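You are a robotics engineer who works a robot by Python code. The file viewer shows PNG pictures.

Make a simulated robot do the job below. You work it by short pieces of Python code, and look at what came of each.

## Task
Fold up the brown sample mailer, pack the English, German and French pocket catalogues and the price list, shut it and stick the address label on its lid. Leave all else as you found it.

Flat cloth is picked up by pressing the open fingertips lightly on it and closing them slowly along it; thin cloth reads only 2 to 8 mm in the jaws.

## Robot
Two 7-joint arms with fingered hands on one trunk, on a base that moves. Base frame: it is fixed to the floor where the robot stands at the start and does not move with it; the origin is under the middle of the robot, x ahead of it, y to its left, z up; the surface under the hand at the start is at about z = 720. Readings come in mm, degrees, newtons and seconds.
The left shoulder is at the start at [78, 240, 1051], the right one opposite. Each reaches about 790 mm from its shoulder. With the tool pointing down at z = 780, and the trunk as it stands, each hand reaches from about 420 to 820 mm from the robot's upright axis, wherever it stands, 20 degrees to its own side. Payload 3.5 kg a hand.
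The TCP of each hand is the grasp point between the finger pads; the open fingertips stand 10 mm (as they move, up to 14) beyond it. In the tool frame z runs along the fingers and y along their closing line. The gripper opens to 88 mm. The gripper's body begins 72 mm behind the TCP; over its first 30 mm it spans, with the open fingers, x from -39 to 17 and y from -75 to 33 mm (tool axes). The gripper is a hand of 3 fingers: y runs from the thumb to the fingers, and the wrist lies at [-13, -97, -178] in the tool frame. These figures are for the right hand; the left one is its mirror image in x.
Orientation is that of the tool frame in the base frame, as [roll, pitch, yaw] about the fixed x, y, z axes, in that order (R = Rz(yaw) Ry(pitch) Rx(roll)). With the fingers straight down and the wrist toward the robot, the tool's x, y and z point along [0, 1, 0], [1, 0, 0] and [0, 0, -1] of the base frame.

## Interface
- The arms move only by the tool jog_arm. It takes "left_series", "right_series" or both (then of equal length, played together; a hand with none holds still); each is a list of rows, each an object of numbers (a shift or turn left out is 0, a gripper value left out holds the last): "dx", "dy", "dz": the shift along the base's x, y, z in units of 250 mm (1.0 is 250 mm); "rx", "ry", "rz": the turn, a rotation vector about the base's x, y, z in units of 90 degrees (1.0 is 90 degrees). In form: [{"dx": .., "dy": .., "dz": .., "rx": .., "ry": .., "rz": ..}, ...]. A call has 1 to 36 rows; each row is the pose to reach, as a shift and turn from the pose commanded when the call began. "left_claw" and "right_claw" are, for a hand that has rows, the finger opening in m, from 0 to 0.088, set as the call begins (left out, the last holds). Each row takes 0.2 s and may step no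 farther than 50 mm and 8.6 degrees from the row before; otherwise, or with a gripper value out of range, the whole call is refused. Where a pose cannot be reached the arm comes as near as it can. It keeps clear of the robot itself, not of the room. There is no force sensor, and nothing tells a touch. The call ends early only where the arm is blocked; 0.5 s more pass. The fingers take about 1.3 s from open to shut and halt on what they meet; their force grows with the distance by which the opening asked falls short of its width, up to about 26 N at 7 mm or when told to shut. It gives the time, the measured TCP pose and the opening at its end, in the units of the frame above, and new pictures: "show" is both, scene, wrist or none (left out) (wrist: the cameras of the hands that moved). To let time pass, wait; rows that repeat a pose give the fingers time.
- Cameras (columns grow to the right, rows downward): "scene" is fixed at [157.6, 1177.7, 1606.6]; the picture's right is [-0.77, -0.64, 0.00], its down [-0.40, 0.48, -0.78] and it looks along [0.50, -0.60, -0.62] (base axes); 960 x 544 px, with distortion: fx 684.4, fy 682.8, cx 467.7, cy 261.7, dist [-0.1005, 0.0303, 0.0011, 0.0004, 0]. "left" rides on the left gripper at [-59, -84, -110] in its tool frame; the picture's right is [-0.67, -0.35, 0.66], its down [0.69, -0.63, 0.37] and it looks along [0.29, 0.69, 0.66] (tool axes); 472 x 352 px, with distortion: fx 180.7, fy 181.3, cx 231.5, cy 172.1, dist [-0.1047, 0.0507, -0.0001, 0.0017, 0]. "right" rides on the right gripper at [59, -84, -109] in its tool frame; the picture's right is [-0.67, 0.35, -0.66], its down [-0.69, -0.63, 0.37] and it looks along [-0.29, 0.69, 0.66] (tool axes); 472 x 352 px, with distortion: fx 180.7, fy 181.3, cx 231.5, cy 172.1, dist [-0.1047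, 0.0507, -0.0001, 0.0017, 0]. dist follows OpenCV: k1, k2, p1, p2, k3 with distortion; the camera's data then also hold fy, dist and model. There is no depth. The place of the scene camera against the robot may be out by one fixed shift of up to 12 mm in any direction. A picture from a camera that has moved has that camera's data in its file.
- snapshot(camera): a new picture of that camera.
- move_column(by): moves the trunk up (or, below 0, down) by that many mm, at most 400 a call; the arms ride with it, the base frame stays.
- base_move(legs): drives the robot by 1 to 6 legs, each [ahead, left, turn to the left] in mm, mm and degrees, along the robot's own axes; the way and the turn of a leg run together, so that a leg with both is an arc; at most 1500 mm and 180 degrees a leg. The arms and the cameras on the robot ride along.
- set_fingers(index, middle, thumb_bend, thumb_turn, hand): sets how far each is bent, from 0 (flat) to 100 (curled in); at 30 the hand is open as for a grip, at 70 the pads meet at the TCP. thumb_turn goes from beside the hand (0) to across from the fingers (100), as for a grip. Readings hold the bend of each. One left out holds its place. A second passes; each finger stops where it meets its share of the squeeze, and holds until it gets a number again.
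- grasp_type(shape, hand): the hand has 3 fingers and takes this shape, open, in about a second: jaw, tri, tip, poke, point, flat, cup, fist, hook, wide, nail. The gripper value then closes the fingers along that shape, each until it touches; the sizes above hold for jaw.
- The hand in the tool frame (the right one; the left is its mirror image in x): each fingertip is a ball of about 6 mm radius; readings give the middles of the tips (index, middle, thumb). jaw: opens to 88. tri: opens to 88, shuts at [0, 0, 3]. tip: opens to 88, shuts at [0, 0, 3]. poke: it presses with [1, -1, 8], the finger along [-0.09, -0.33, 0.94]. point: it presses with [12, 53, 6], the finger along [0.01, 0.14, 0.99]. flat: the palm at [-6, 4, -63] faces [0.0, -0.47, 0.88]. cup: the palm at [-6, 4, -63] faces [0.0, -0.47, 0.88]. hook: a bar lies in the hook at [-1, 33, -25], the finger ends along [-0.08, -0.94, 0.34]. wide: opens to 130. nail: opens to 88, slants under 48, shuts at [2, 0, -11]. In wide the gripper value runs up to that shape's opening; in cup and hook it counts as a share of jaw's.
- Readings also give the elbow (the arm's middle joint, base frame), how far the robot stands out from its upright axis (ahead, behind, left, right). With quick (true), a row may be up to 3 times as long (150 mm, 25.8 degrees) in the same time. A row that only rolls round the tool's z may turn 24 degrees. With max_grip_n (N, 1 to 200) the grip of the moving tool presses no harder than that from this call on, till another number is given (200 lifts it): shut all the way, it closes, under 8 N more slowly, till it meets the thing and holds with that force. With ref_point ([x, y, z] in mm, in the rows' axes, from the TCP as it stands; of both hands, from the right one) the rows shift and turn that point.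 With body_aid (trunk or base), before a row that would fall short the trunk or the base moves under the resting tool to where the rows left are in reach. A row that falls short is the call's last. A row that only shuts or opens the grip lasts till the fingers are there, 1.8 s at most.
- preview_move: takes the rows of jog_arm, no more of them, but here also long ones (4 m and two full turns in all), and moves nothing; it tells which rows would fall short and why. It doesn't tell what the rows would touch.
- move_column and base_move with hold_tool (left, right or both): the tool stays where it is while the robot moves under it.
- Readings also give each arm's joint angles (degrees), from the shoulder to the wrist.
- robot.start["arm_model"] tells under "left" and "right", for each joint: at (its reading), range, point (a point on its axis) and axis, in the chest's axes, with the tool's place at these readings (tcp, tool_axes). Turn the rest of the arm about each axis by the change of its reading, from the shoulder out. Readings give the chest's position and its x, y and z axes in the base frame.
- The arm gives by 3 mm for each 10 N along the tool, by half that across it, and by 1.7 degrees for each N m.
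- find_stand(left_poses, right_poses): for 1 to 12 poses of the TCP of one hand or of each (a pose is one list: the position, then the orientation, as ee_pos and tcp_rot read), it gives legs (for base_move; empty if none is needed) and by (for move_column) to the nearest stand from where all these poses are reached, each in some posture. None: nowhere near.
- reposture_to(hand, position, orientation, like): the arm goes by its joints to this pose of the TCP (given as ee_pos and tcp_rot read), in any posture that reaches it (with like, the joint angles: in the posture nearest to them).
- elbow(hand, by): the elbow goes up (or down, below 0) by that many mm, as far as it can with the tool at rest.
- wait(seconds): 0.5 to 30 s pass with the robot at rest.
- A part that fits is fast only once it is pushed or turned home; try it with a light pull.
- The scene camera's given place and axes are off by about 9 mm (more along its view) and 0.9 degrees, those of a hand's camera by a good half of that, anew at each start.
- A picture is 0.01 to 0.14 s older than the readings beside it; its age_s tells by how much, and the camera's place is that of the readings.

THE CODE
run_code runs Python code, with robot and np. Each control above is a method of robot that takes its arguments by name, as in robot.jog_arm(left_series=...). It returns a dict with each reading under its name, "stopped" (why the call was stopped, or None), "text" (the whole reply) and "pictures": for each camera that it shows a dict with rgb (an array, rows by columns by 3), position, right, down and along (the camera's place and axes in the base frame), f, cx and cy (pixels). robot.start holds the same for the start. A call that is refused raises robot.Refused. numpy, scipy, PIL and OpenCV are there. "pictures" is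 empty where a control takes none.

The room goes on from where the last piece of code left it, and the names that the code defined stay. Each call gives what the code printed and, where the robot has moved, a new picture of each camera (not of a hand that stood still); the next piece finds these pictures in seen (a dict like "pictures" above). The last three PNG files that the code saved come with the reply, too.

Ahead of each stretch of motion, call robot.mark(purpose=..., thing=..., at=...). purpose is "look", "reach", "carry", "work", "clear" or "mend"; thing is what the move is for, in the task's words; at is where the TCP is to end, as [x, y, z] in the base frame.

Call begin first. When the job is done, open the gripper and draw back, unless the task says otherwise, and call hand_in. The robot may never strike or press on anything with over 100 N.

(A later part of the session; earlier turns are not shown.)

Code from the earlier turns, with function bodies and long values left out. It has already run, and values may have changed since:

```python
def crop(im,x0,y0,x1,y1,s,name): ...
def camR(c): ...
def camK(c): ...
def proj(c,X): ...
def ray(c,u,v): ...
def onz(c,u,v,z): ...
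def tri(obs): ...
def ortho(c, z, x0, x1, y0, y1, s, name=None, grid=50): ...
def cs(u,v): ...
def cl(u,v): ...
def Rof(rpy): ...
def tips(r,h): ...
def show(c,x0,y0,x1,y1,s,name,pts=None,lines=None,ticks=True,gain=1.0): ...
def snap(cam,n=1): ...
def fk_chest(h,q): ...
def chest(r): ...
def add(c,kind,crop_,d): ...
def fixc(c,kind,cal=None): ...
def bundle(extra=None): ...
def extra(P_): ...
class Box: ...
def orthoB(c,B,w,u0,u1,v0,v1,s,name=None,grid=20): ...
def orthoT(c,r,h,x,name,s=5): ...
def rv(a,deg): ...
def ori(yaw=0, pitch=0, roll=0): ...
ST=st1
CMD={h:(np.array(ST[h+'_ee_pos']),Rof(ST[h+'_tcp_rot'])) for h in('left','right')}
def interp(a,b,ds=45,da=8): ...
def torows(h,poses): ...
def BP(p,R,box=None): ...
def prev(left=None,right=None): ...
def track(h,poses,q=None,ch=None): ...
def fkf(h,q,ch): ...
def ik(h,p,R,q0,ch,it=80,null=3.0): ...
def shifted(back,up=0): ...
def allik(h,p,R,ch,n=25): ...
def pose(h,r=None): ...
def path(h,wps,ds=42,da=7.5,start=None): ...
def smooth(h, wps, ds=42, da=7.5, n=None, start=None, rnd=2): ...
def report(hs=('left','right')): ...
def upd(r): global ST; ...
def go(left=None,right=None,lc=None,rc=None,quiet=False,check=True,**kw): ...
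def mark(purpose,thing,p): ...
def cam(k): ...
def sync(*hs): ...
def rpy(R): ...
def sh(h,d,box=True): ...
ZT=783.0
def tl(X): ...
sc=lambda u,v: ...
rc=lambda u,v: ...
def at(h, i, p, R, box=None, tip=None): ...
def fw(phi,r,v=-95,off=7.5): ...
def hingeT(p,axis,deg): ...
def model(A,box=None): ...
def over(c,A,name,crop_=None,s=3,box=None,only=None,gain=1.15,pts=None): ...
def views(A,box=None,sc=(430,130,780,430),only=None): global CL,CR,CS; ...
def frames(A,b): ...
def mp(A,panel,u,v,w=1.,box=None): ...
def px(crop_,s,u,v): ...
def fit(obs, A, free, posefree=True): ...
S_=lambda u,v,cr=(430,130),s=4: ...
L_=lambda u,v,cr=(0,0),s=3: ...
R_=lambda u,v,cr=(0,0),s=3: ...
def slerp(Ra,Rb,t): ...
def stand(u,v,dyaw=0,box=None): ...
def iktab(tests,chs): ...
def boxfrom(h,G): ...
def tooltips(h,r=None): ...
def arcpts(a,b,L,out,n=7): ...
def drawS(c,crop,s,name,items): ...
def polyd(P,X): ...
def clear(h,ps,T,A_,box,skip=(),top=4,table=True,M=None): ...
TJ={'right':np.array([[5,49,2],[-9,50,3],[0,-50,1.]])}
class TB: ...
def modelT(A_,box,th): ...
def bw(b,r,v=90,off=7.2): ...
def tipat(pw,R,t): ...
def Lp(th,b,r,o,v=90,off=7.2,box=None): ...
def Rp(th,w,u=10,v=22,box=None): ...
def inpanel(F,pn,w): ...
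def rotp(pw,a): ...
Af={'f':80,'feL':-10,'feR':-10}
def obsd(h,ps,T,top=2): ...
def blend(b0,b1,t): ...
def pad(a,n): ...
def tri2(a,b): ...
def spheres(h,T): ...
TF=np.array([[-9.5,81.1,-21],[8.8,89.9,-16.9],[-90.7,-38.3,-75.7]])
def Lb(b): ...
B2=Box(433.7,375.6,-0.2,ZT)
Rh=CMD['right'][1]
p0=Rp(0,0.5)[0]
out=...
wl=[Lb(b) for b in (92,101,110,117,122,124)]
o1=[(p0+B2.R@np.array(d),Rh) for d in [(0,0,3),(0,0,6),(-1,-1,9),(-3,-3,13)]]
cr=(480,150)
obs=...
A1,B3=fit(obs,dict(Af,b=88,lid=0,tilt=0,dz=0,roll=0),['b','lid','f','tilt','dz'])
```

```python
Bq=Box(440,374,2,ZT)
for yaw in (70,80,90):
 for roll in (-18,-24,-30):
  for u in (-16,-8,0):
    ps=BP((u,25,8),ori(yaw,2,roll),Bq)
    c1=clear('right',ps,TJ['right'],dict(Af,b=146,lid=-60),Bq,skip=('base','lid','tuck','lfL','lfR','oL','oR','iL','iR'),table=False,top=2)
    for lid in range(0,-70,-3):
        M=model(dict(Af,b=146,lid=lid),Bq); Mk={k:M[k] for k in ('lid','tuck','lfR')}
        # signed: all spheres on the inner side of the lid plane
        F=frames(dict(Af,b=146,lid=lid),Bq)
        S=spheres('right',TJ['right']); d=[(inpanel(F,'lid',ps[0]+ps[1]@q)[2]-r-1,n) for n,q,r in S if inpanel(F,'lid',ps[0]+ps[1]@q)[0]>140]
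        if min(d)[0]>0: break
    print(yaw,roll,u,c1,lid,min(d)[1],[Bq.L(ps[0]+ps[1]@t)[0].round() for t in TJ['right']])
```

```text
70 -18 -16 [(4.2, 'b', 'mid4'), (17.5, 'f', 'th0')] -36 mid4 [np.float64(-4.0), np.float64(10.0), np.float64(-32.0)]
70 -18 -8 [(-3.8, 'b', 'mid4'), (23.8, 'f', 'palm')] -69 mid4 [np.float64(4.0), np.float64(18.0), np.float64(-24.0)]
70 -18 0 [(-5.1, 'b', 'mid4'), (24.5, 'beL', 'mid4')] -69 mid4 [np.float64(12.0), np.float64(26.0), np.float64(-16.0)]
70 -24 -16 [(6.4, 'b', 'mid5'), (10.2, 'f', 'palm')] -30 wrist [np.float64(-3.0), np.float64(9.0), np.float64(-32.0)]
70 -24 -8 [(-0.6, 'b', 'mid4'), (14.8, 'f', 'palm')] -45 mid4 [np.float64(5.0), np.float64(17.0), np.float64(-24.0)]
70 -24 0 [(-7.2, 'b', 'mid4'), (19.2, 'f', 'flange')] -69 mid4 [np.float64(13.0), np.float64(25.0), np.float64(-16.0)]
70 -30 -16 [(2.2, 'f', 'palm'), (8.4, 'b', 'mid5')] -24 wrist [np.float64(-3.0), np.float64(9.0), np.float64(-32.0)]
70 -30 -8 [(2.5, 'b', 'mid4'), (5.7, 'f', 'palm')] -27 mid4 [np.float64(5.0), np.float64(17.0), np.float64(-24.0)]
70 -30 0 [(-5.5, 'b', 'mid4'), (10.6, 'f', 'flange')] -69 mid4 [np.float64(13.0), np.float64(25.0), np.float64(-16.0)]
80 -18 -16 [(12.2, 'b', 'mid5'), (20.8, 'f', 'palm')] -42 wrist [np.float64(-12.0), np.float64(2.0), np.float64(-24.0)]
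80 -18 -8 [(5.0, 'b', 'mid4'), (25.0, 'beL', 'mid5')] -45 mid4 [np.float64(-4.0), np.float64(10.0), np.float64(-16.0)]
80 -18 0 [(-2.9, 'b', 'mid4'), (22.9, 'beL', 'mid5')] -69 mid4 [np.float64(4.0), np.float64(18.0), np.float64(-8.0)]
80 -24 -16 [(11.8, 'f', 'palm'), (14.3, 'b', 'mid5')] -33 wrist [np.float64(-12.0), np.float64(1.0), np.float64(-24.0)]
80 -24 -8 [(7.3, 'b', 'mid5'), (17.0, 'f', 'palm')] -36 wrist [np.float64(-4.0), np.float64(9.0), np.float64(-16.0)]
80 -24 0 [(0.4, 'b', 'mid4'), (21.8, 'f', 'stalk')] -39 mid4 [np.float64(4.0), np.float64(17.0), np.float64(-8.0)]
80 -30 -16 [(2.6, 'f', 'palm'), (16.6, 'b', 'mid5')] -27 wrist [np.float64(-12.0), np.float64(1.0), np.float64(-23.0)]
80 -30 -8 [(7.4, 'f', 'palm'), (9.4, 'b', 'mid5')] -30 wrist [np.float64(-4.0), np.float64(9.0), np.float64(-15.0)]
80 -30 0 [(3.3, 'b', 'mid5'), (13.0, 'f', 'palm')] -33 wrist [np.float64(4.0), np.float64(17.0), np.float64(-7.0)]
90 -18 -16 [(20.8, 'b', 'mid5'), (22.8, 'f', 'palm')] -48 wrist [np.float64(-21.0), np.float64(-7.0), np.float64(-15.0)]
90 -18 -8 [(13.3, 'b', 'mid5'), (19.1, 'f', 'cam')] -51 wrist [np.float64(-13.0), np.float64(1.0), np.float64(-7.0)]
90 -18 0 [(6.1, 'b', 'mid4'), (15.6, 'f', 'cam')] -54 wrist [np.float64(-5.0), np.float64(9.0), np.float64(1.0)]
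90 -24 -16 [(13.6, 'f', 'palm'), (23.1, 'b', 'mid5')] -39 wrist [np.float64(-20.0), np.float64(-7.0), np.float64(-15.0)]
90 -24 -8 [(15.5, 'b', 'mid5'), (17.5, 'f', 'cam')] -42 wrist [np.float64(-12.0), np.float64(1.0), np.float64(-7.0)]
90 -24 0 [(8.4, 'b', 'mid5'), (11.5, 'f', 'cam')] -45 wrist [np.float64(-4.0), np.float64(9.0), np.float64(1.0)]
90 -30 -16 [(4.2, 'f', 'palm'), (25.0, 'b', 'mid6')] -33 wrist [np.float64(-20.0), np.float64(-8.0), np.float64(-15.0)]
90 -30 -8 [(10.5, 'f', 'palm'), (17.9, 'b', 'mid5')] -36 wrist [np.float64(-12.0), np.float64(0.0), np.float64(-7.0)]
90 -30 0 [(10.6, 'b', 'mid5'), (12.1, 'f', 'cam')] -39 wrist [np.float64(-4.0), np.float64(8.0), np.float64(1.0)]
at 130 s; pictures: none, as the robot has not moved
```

```python
def bl(b0,b1,t):
    c=b0.o+(b1.o-b0.o)*t; return Box(c[0],c[1],rpy(b0.R)[2]*(1-t)+rpy(b1.R)[2]*t,ZT)
Bq=Box(443,371,3,ZT)
pr,Rr=CMD['right']
seq=[(0,80,55,(-101,10,-3),81,6),(0,72,56,(-100,13,-5),82,7),(0.05,64,58,(-98,17,-8),83,8),(0.25,58,60,(-96,21,-10),84,9),(0.5,54,62,(-94,24,-12),85,10),(0.75,52,63,(-92,26,-13),85,10),(1,51,64,(-90,27,-14),85,10),(1,51,64,(-90,27,-14),85,10)]
wl=[Lp(0,b,r,o,v,off,box=bl(B3,Bq,t)) for t,b,r,o,v,off in seq]
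wr=[(pr+np.array([49,6,0])*t,Rr) for t in (0,0,0.1,0.3,0.55,0.8,0.96,1)]
print(B3.L(pose('left')[0]),B3.L(wl[0][0]))
for (t,b,*_),ps in zip(seq,wl): print(clear('left',ps,TF,dict(Af,b=max(b,60)),bl(B3,Bq,t),top=3),obsd('left',ps,TF,1))
print(Bq.L(wr[-1][0]+Rr@TJ['right'][1]), bw(60,16,55,-7))
print(prev(left=wl,right=wr))
```

```text
[104.31799445 154.76795145  20.5       ] [108.52991261 154.35785346  18.90915836]
[(-1.0, 'b', 'idx7'), (0.3, 'lid', 'idx5'), (1.2, 'lfL', 'idx4')] [(91.0, 'german', 'cam')]
[(-0.4, 'lid', 'idx5'), (-0.3, 'b', 'idx6'), (-0.1, 'lfL', 'idx4')] [(79.8, 'german', 'cam')]
[(-1.0, 'lfL', 'idx4'), (-0.7, 'lid', 'idx5'), (-0.3, 'b', 'idx5')] [(65.1, 'german', 'fl2')]
[(1.2, 'lfL', 'idx3'), (2.0, 'lid', 'idx5'), (2.2, 'b', 'idx5')] [(48.2, 'german', 'fl2')]
[(6.9, 'lfL', 'idx3'), (7.6, 'b', 'idx5'), (7.8, 'lid', 'idx5')] [(36.0, 'german', 'fl2')]
[(8.9, 'lfL', 'idx3'), (9.7, 'b', 'idx5'), (9.9, 'lid', 'idx5')] [(29.3, 'german', 'fl2')]
[(9.5, 'lfL', 'idx3'), (10.6, 'b', 'idx5'), (10.9, 'lid', 'idx5')] [(26.8, 'german', 'fl2')]
[(9.5, 'lfL', 'idx3'), (10.6, 'b', 'idx5'), (10.9, 'lid', 'idx5')] [(26.8, 'german', 'fl2')]
[74.35287017 70.67435156 18.99649893] [72.93782217 55.         18.35640646]
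every row is in reach
left fingertips at the last pose, as now bent (base frame): [[558.0, 462.0, 827.0], [575.0, 454.0, 823.0], [470.0, 588.0, 841.0]]
right fingertips at the last pose, as now bent (base frame): [[501.0, 449.0, 795.0], [513.0, 444.0, 801.0], [475.0, 352.0, 796.0]]
at 130 s; pictures: scene
```

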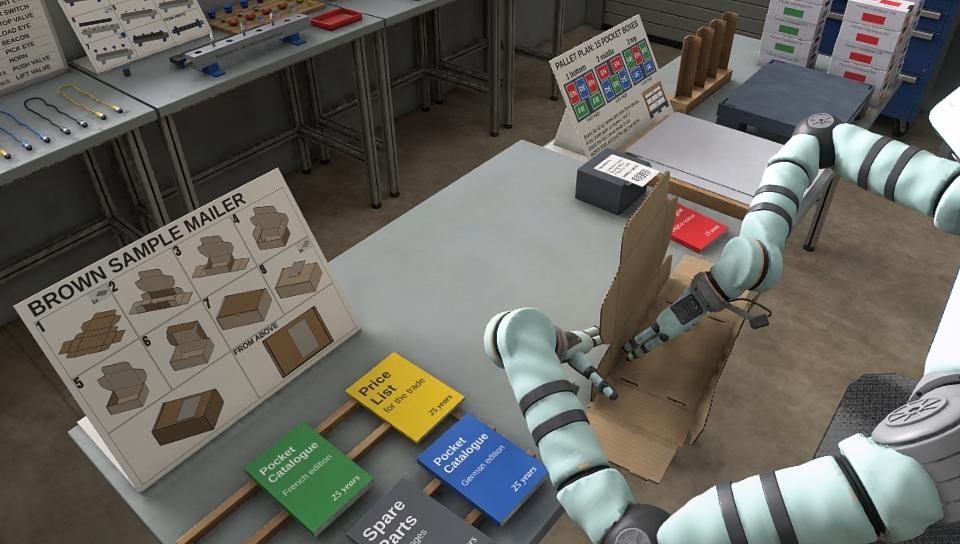

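```python
mark('mend','brown sample mailer (push the blank back onto the table)',wr[-1])
go(left=wl,right=wr,quiet=True)
report()
views(dict(Af,b=60),Bq,sc=(450,130,850,430))
```

```text
left tcp [116.  157.7  -9.8] err [-0.9  0.2  1.9] [-0.3 -0.   0.3] open 138.8 tips [[123.2, 96.1, 45.0], [142.1, 86.9, 42.7], [36.3, 222.1, 60.4]] q [62.0, 34.0, -20.0, 51.0, 140.0, -104.0, -38.0]
right tcp [56.1 32.6 17. ] err [-0.7 -1.   1. ] [-0.1 -0.1  0.2] open 87.9 tips [[67.3, 80.8, 14.1], [80.3, 77.8, 20.2], [42.2, -14.7, 15.1]] q [98.0, 42.0, -91.0, 108.0, 53.0, -53.0, 45.0]
at 132 s; pictures: scene, right, left, a.png, b.png, c.png
```

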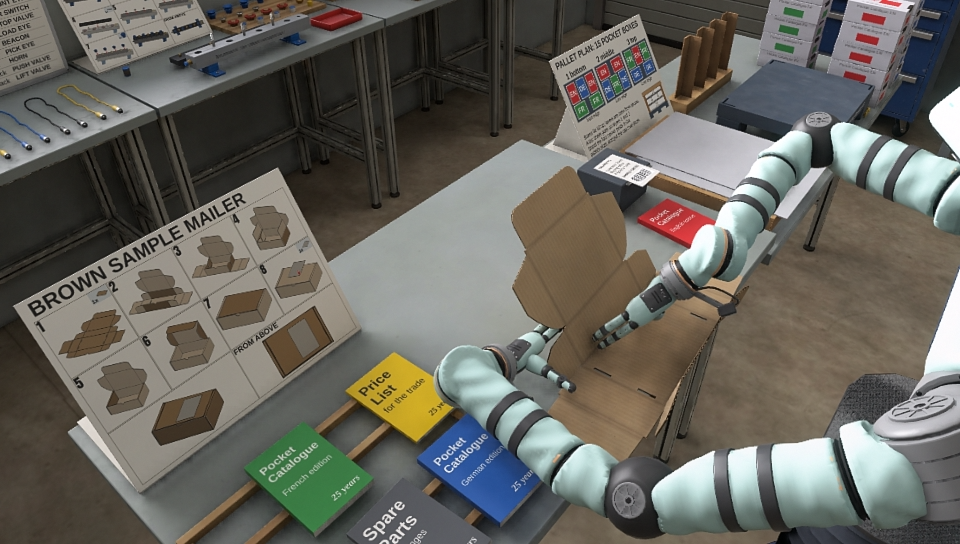

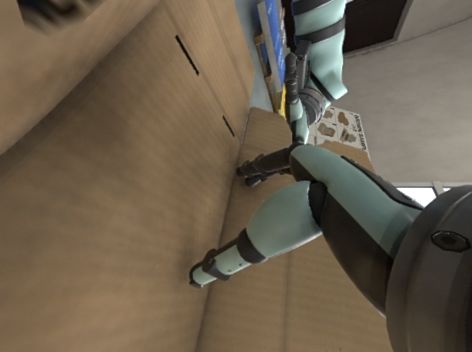

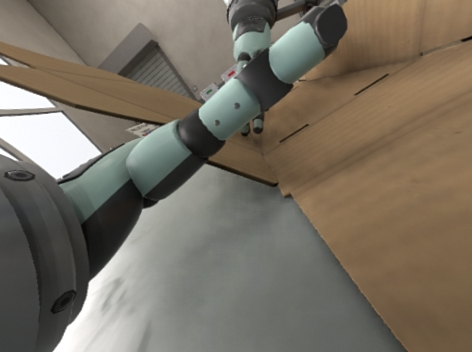

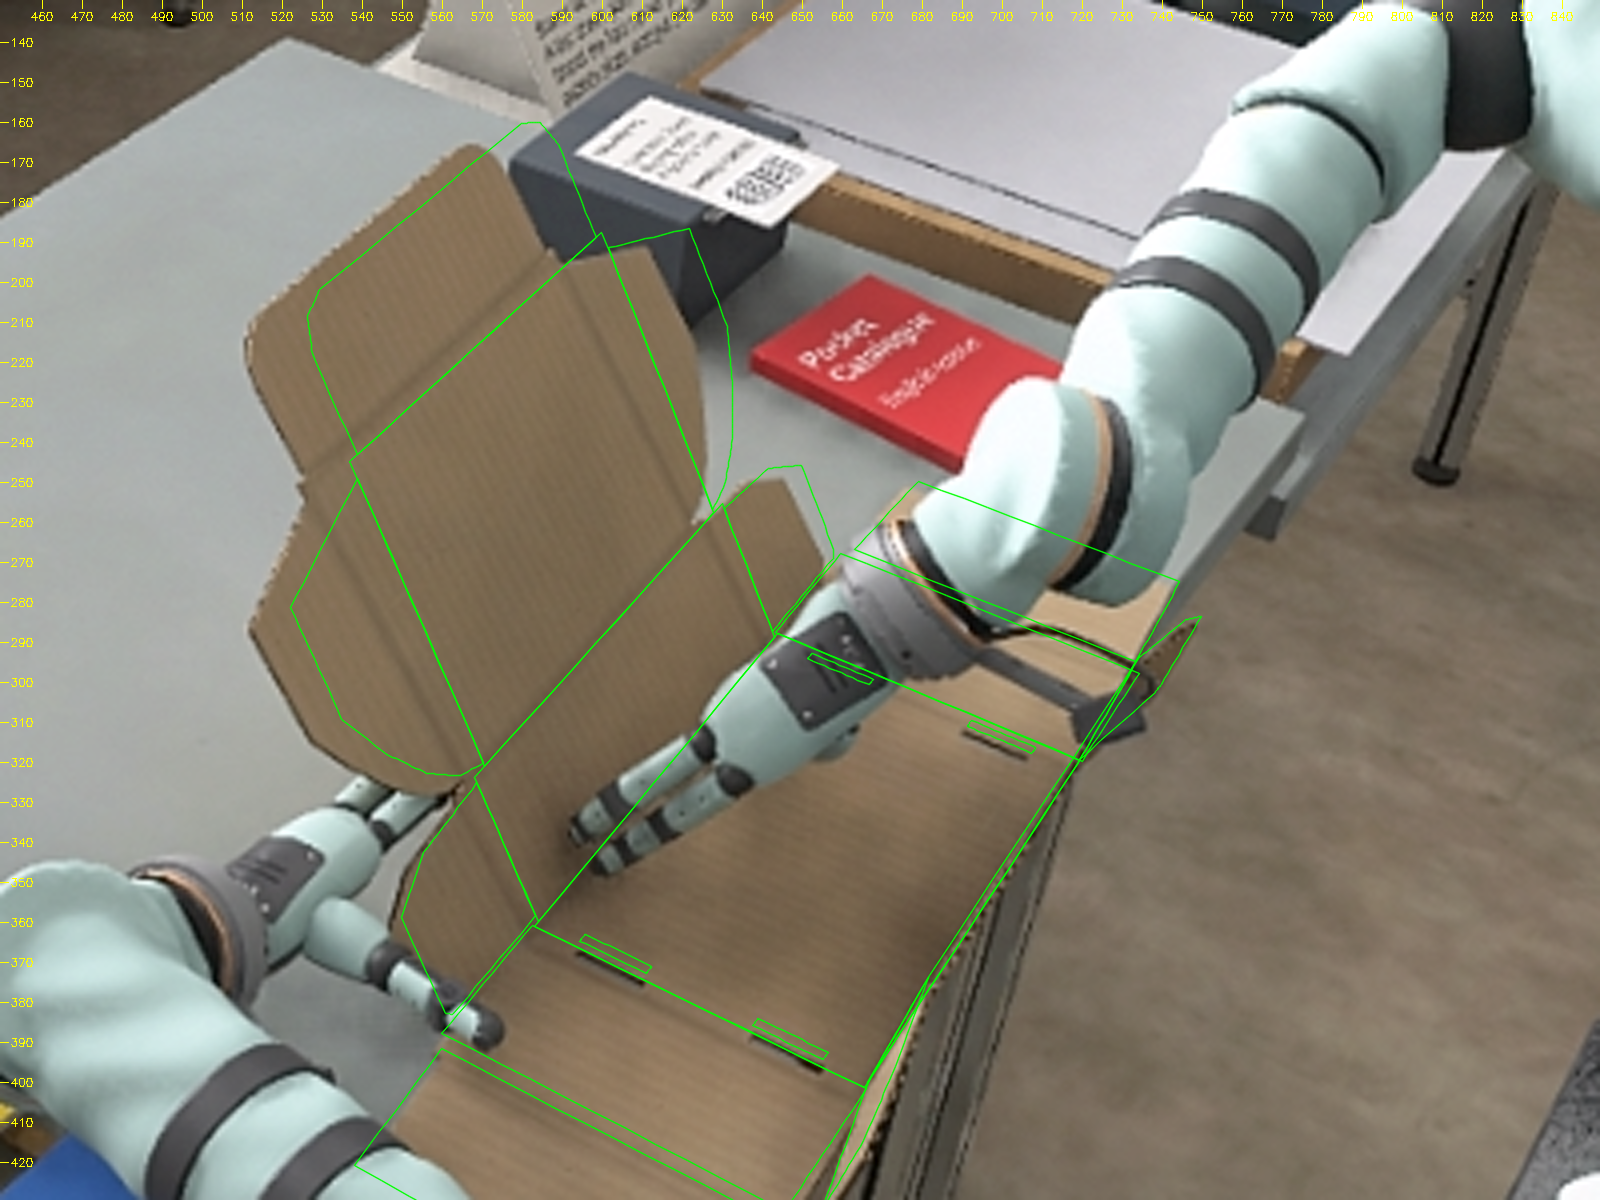

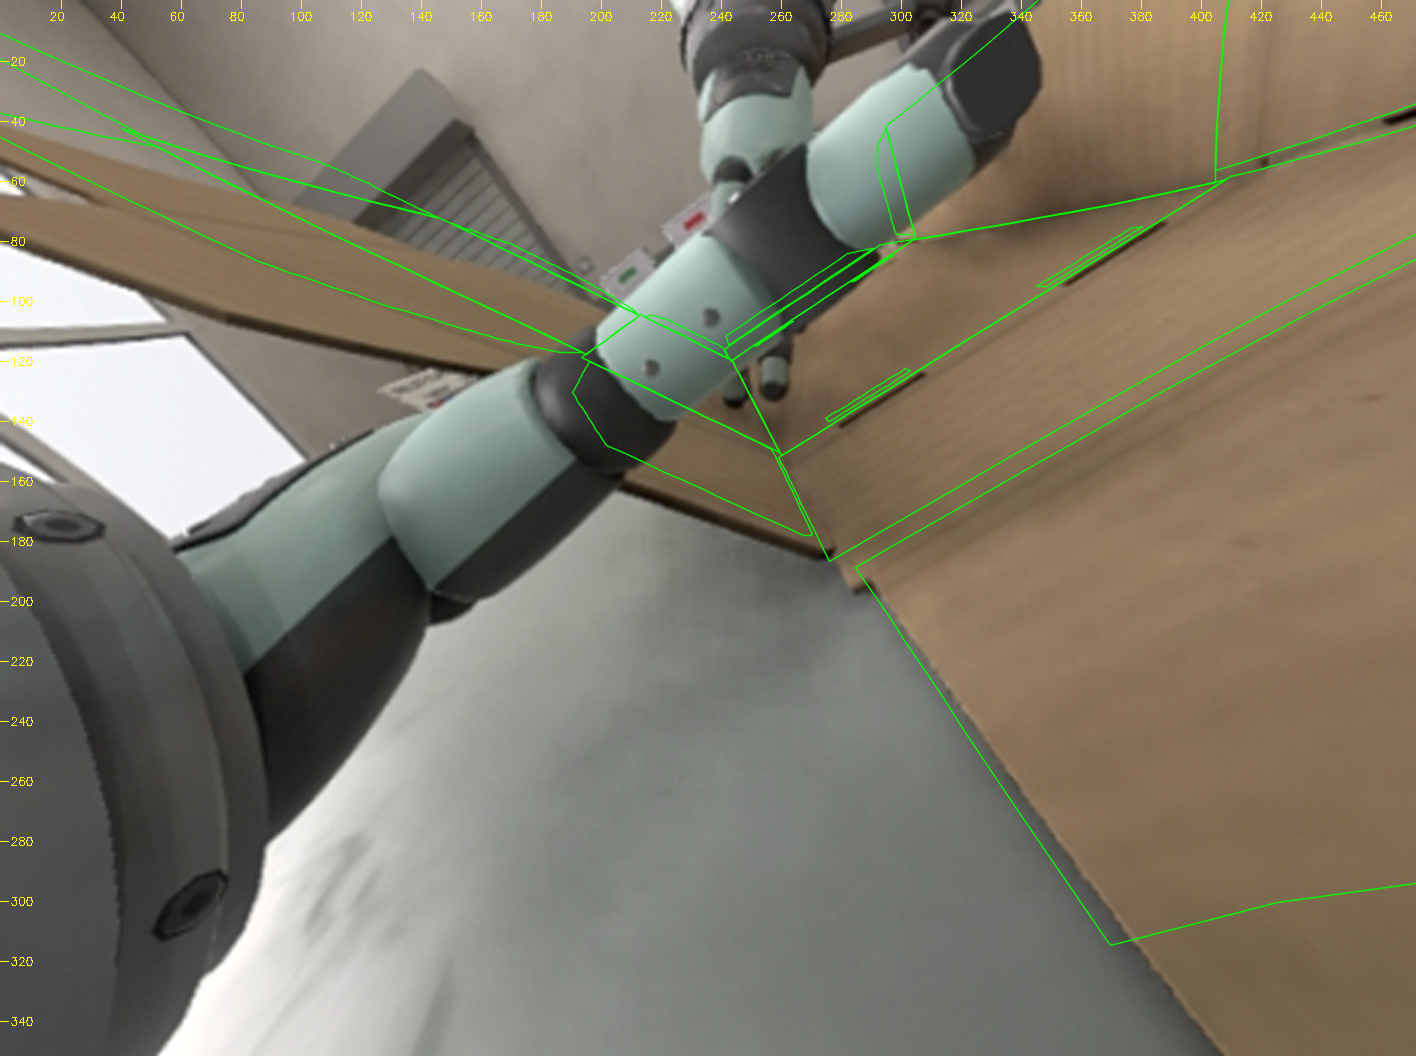

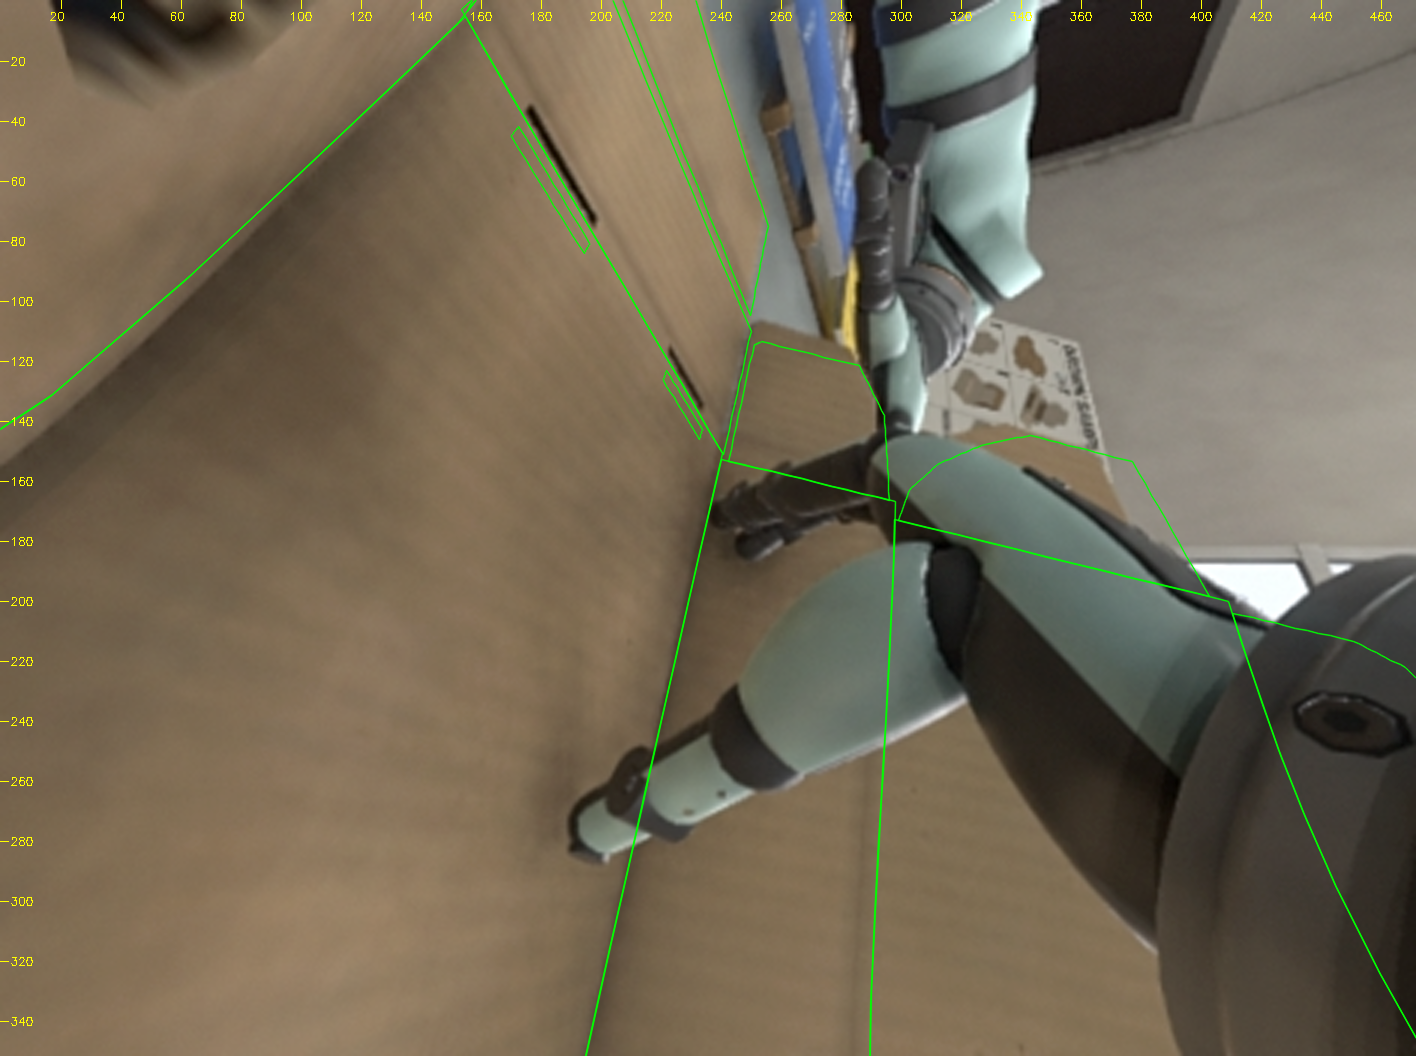

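```python
cr=(450,130)
obs=[(*S_(576,953,cr),'base',(52.5,104)),(*S_(645,985,cr),'base',(23,104)),(*S_(750,1039,cr),'base',(-23,104)),(*S_(823,1074,cr),'base',(-52.5,104)),
(*S_(963,733,cr),'base',(-23,-104)),(*S_(1027,759,cr),'base',(-52.5,-104)),(*L_(839,427),'base',(52.5,104)),(*L_(925,375),'base',(23,104)),(*L_(1065,284),'base',(-23,104)),(*L_(1166,223),'base',(-52.5,104)),
(*R_(529,108),'base',(-52.5,104)),(*R_(596,223),'base',(-23,104)),(*R_(669,349),'base',(23,104)),(*R_(702,407),'base',(52.5,104)),(*S_(463,787,cr),'b',(140.5,104)),(*S_(302,480,cr),'lid',(278.5,97)),(*S_(552,255,cr),'lid',(278.5,-97))]
A1,B2=fit(obs,dict(Af,b=56,lid=0),['b','lid'])
Ro=ori(76,2,-28); print((TJ['right']@Ro.T).round(1))
def Hold(u,v,w,o=(76,1.5,-28),box=None,h='right'):
    box=box or B2; R=ori(*o); t=TJ[h][0]; q=R@t
    return tipat(box.W((u+q[0],v+q[1],w)),box.R@R,t)
pr,Rr=CMD['right']
wr=[(pr+np.array([-8,0,8]),Rr),Hold(10,25,27),Hold(-9,25,22),Hold(-11,25,11),Hold(-11,25,4),Hold(-11,25,0.5)]
for ps in wr: print(clear('right',ps,TJ['right'],A1,B2,skip=('base',),table=False,top=2))
plan=[(0,52,64,(-89,27,-14),83,10),(0,70,65,(-91,27,-14),83,8),(0,85,64,(-93,25,-12),83,7),(0,100,64,(-94,21,-8),83,6.5),(0,115,63,(-94,14,-4),83,6),(0,124,62,(-94,9,-2),83,6),(0,135,60,(-94,5,0),83,6),(0,150,58,(-94,0,0),83,6)]
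wl=[Lb(b) for b in (60,70,80,90,100,109,117,124,130,135)]
for b,ps in zip((60,100,135,146),[Lb(60),Lb(100),Lb(135),Lb(146)]): print(b,clear('left',ps,TF,dict(Af,b=b,lid=min(0,118-b)),B2,top=4))
print(prev(left=wl)); print(prev(right=wr))
```

```text
shift [ 8.2 13.   3.3] pose [441.2 380.  783. ] 3.3 {'b': np.float64(57.0), 'lid': np.float64(-4.1)} res [0.4 1.1 0.8 1.4 0.7 1.1 1.5 1.8 0.8 1.4 1.2 0.6 0.4 1.6 0.8 0.5 0.6]
[[  7.7  48.6  -2.6]
 [ 20.4  46.5   3.1]
 [-10.8 -48.8  -2.4]]
[(9.6, 'b', 'mid7'), (15.5, 'f', 'cam')]
[(33.2, 'f', 'cam'), (37.8, 'oL', 'idx7')]
[(20.3, 'f', 'th0'), (35.1, 'oL', 'idx7')]
[(13.3, 'f', 'palm'), (30.8, 'oL', 'idx7')]
[(7.3, 'f', 'palm'), (29.6, 'oL', 'idx7')]
[(4.5, 'f', 'palm'), (29.4, 'oL', 'idx6')]
60 [(-1.6, 'lfL', 'idx3'), (-0.0, 'lid', 'idx5'), (0.7, 'b', 'idx6'), (4.3, 'beL', 'idx5')]
100 [(-0.5, 'b', 'idx7'), (1.5, 'lid', 'idx7'), (4.8, 'lfL', 'idx5'), (8.7, 'beL', 'idx5')]
135 [(-1.0, 'b', 'idx7'), (4.2, 'lid', 'idx7'), (9.4, 'lfL', 'idx6'), (14.5, 'beL', 'idx5')]
146 [(-1.0, 'b', 'idx7'), (5.5, 'lid', 'idx7'), (11.4, 'lfL', 'idx6'), (15.8, 'beL', 'idx6')]
every row is in reach
left fingertips at the last pose, as now bent (base frame): [[469.0, 466.0, 830.0], [487.0, 456.0, 828.0], [389.0, 589.0, 874.0]]
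every row is in reach
right fingertips at the last pose, as now bent (base frame): [[433.0, 453.0, 782.0], [446.0, 451.0, 788.0], [420.0, 354.0, 783.0]]
at 132 s; pictures: scene
```

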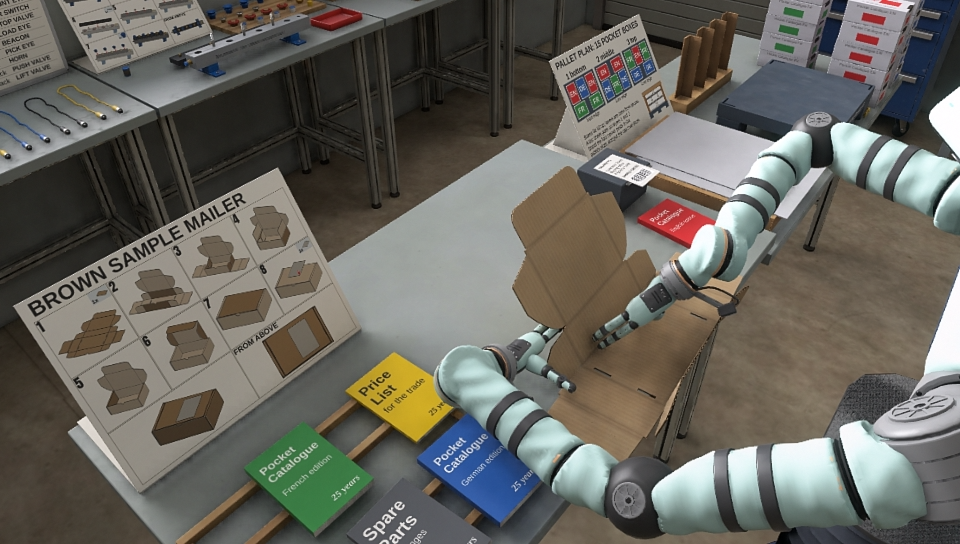

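```python
WL=[CMD['left']]*5+wl; WR=pad(wr,len(WL))
mark('work','brown sample mailer (crease the back wall)',WL[-1])
go(left=WL,right=WR,quiet=True)
report()
views(dict(Af,b=135,lid=-16),B2,sc=(480,150,880,450))
```

```text
left tcp [ 46.  176.1  22.7] err [-0.5 -0.5  3. ] [-0.4  0.1  0.5] open 141.2 tips [[40.5, 96.3, 52.5], [54.5, 88.2, 48.0], [-44.4, 221.7, 94.6]] q [53.0, 49.0, -23.0, 93.0, 124.0, -99.0, -23.0]
right tcp [-5.1 36.6  7.1] err [-0.9 -0.7  3.6] [-0.3 -0.1  0. ] open 78.6 tips [[-0.0, 87.2, 4.4], [13.3, 84.5, 9.9], [-12.5, -12.8, 6.5]] q [96.0, 43.0, -91.0, 119.0, 48.0, -57.0, 48.0]
at 136 s; pictures: scene, right, left, a.png, b.png, c.png
```

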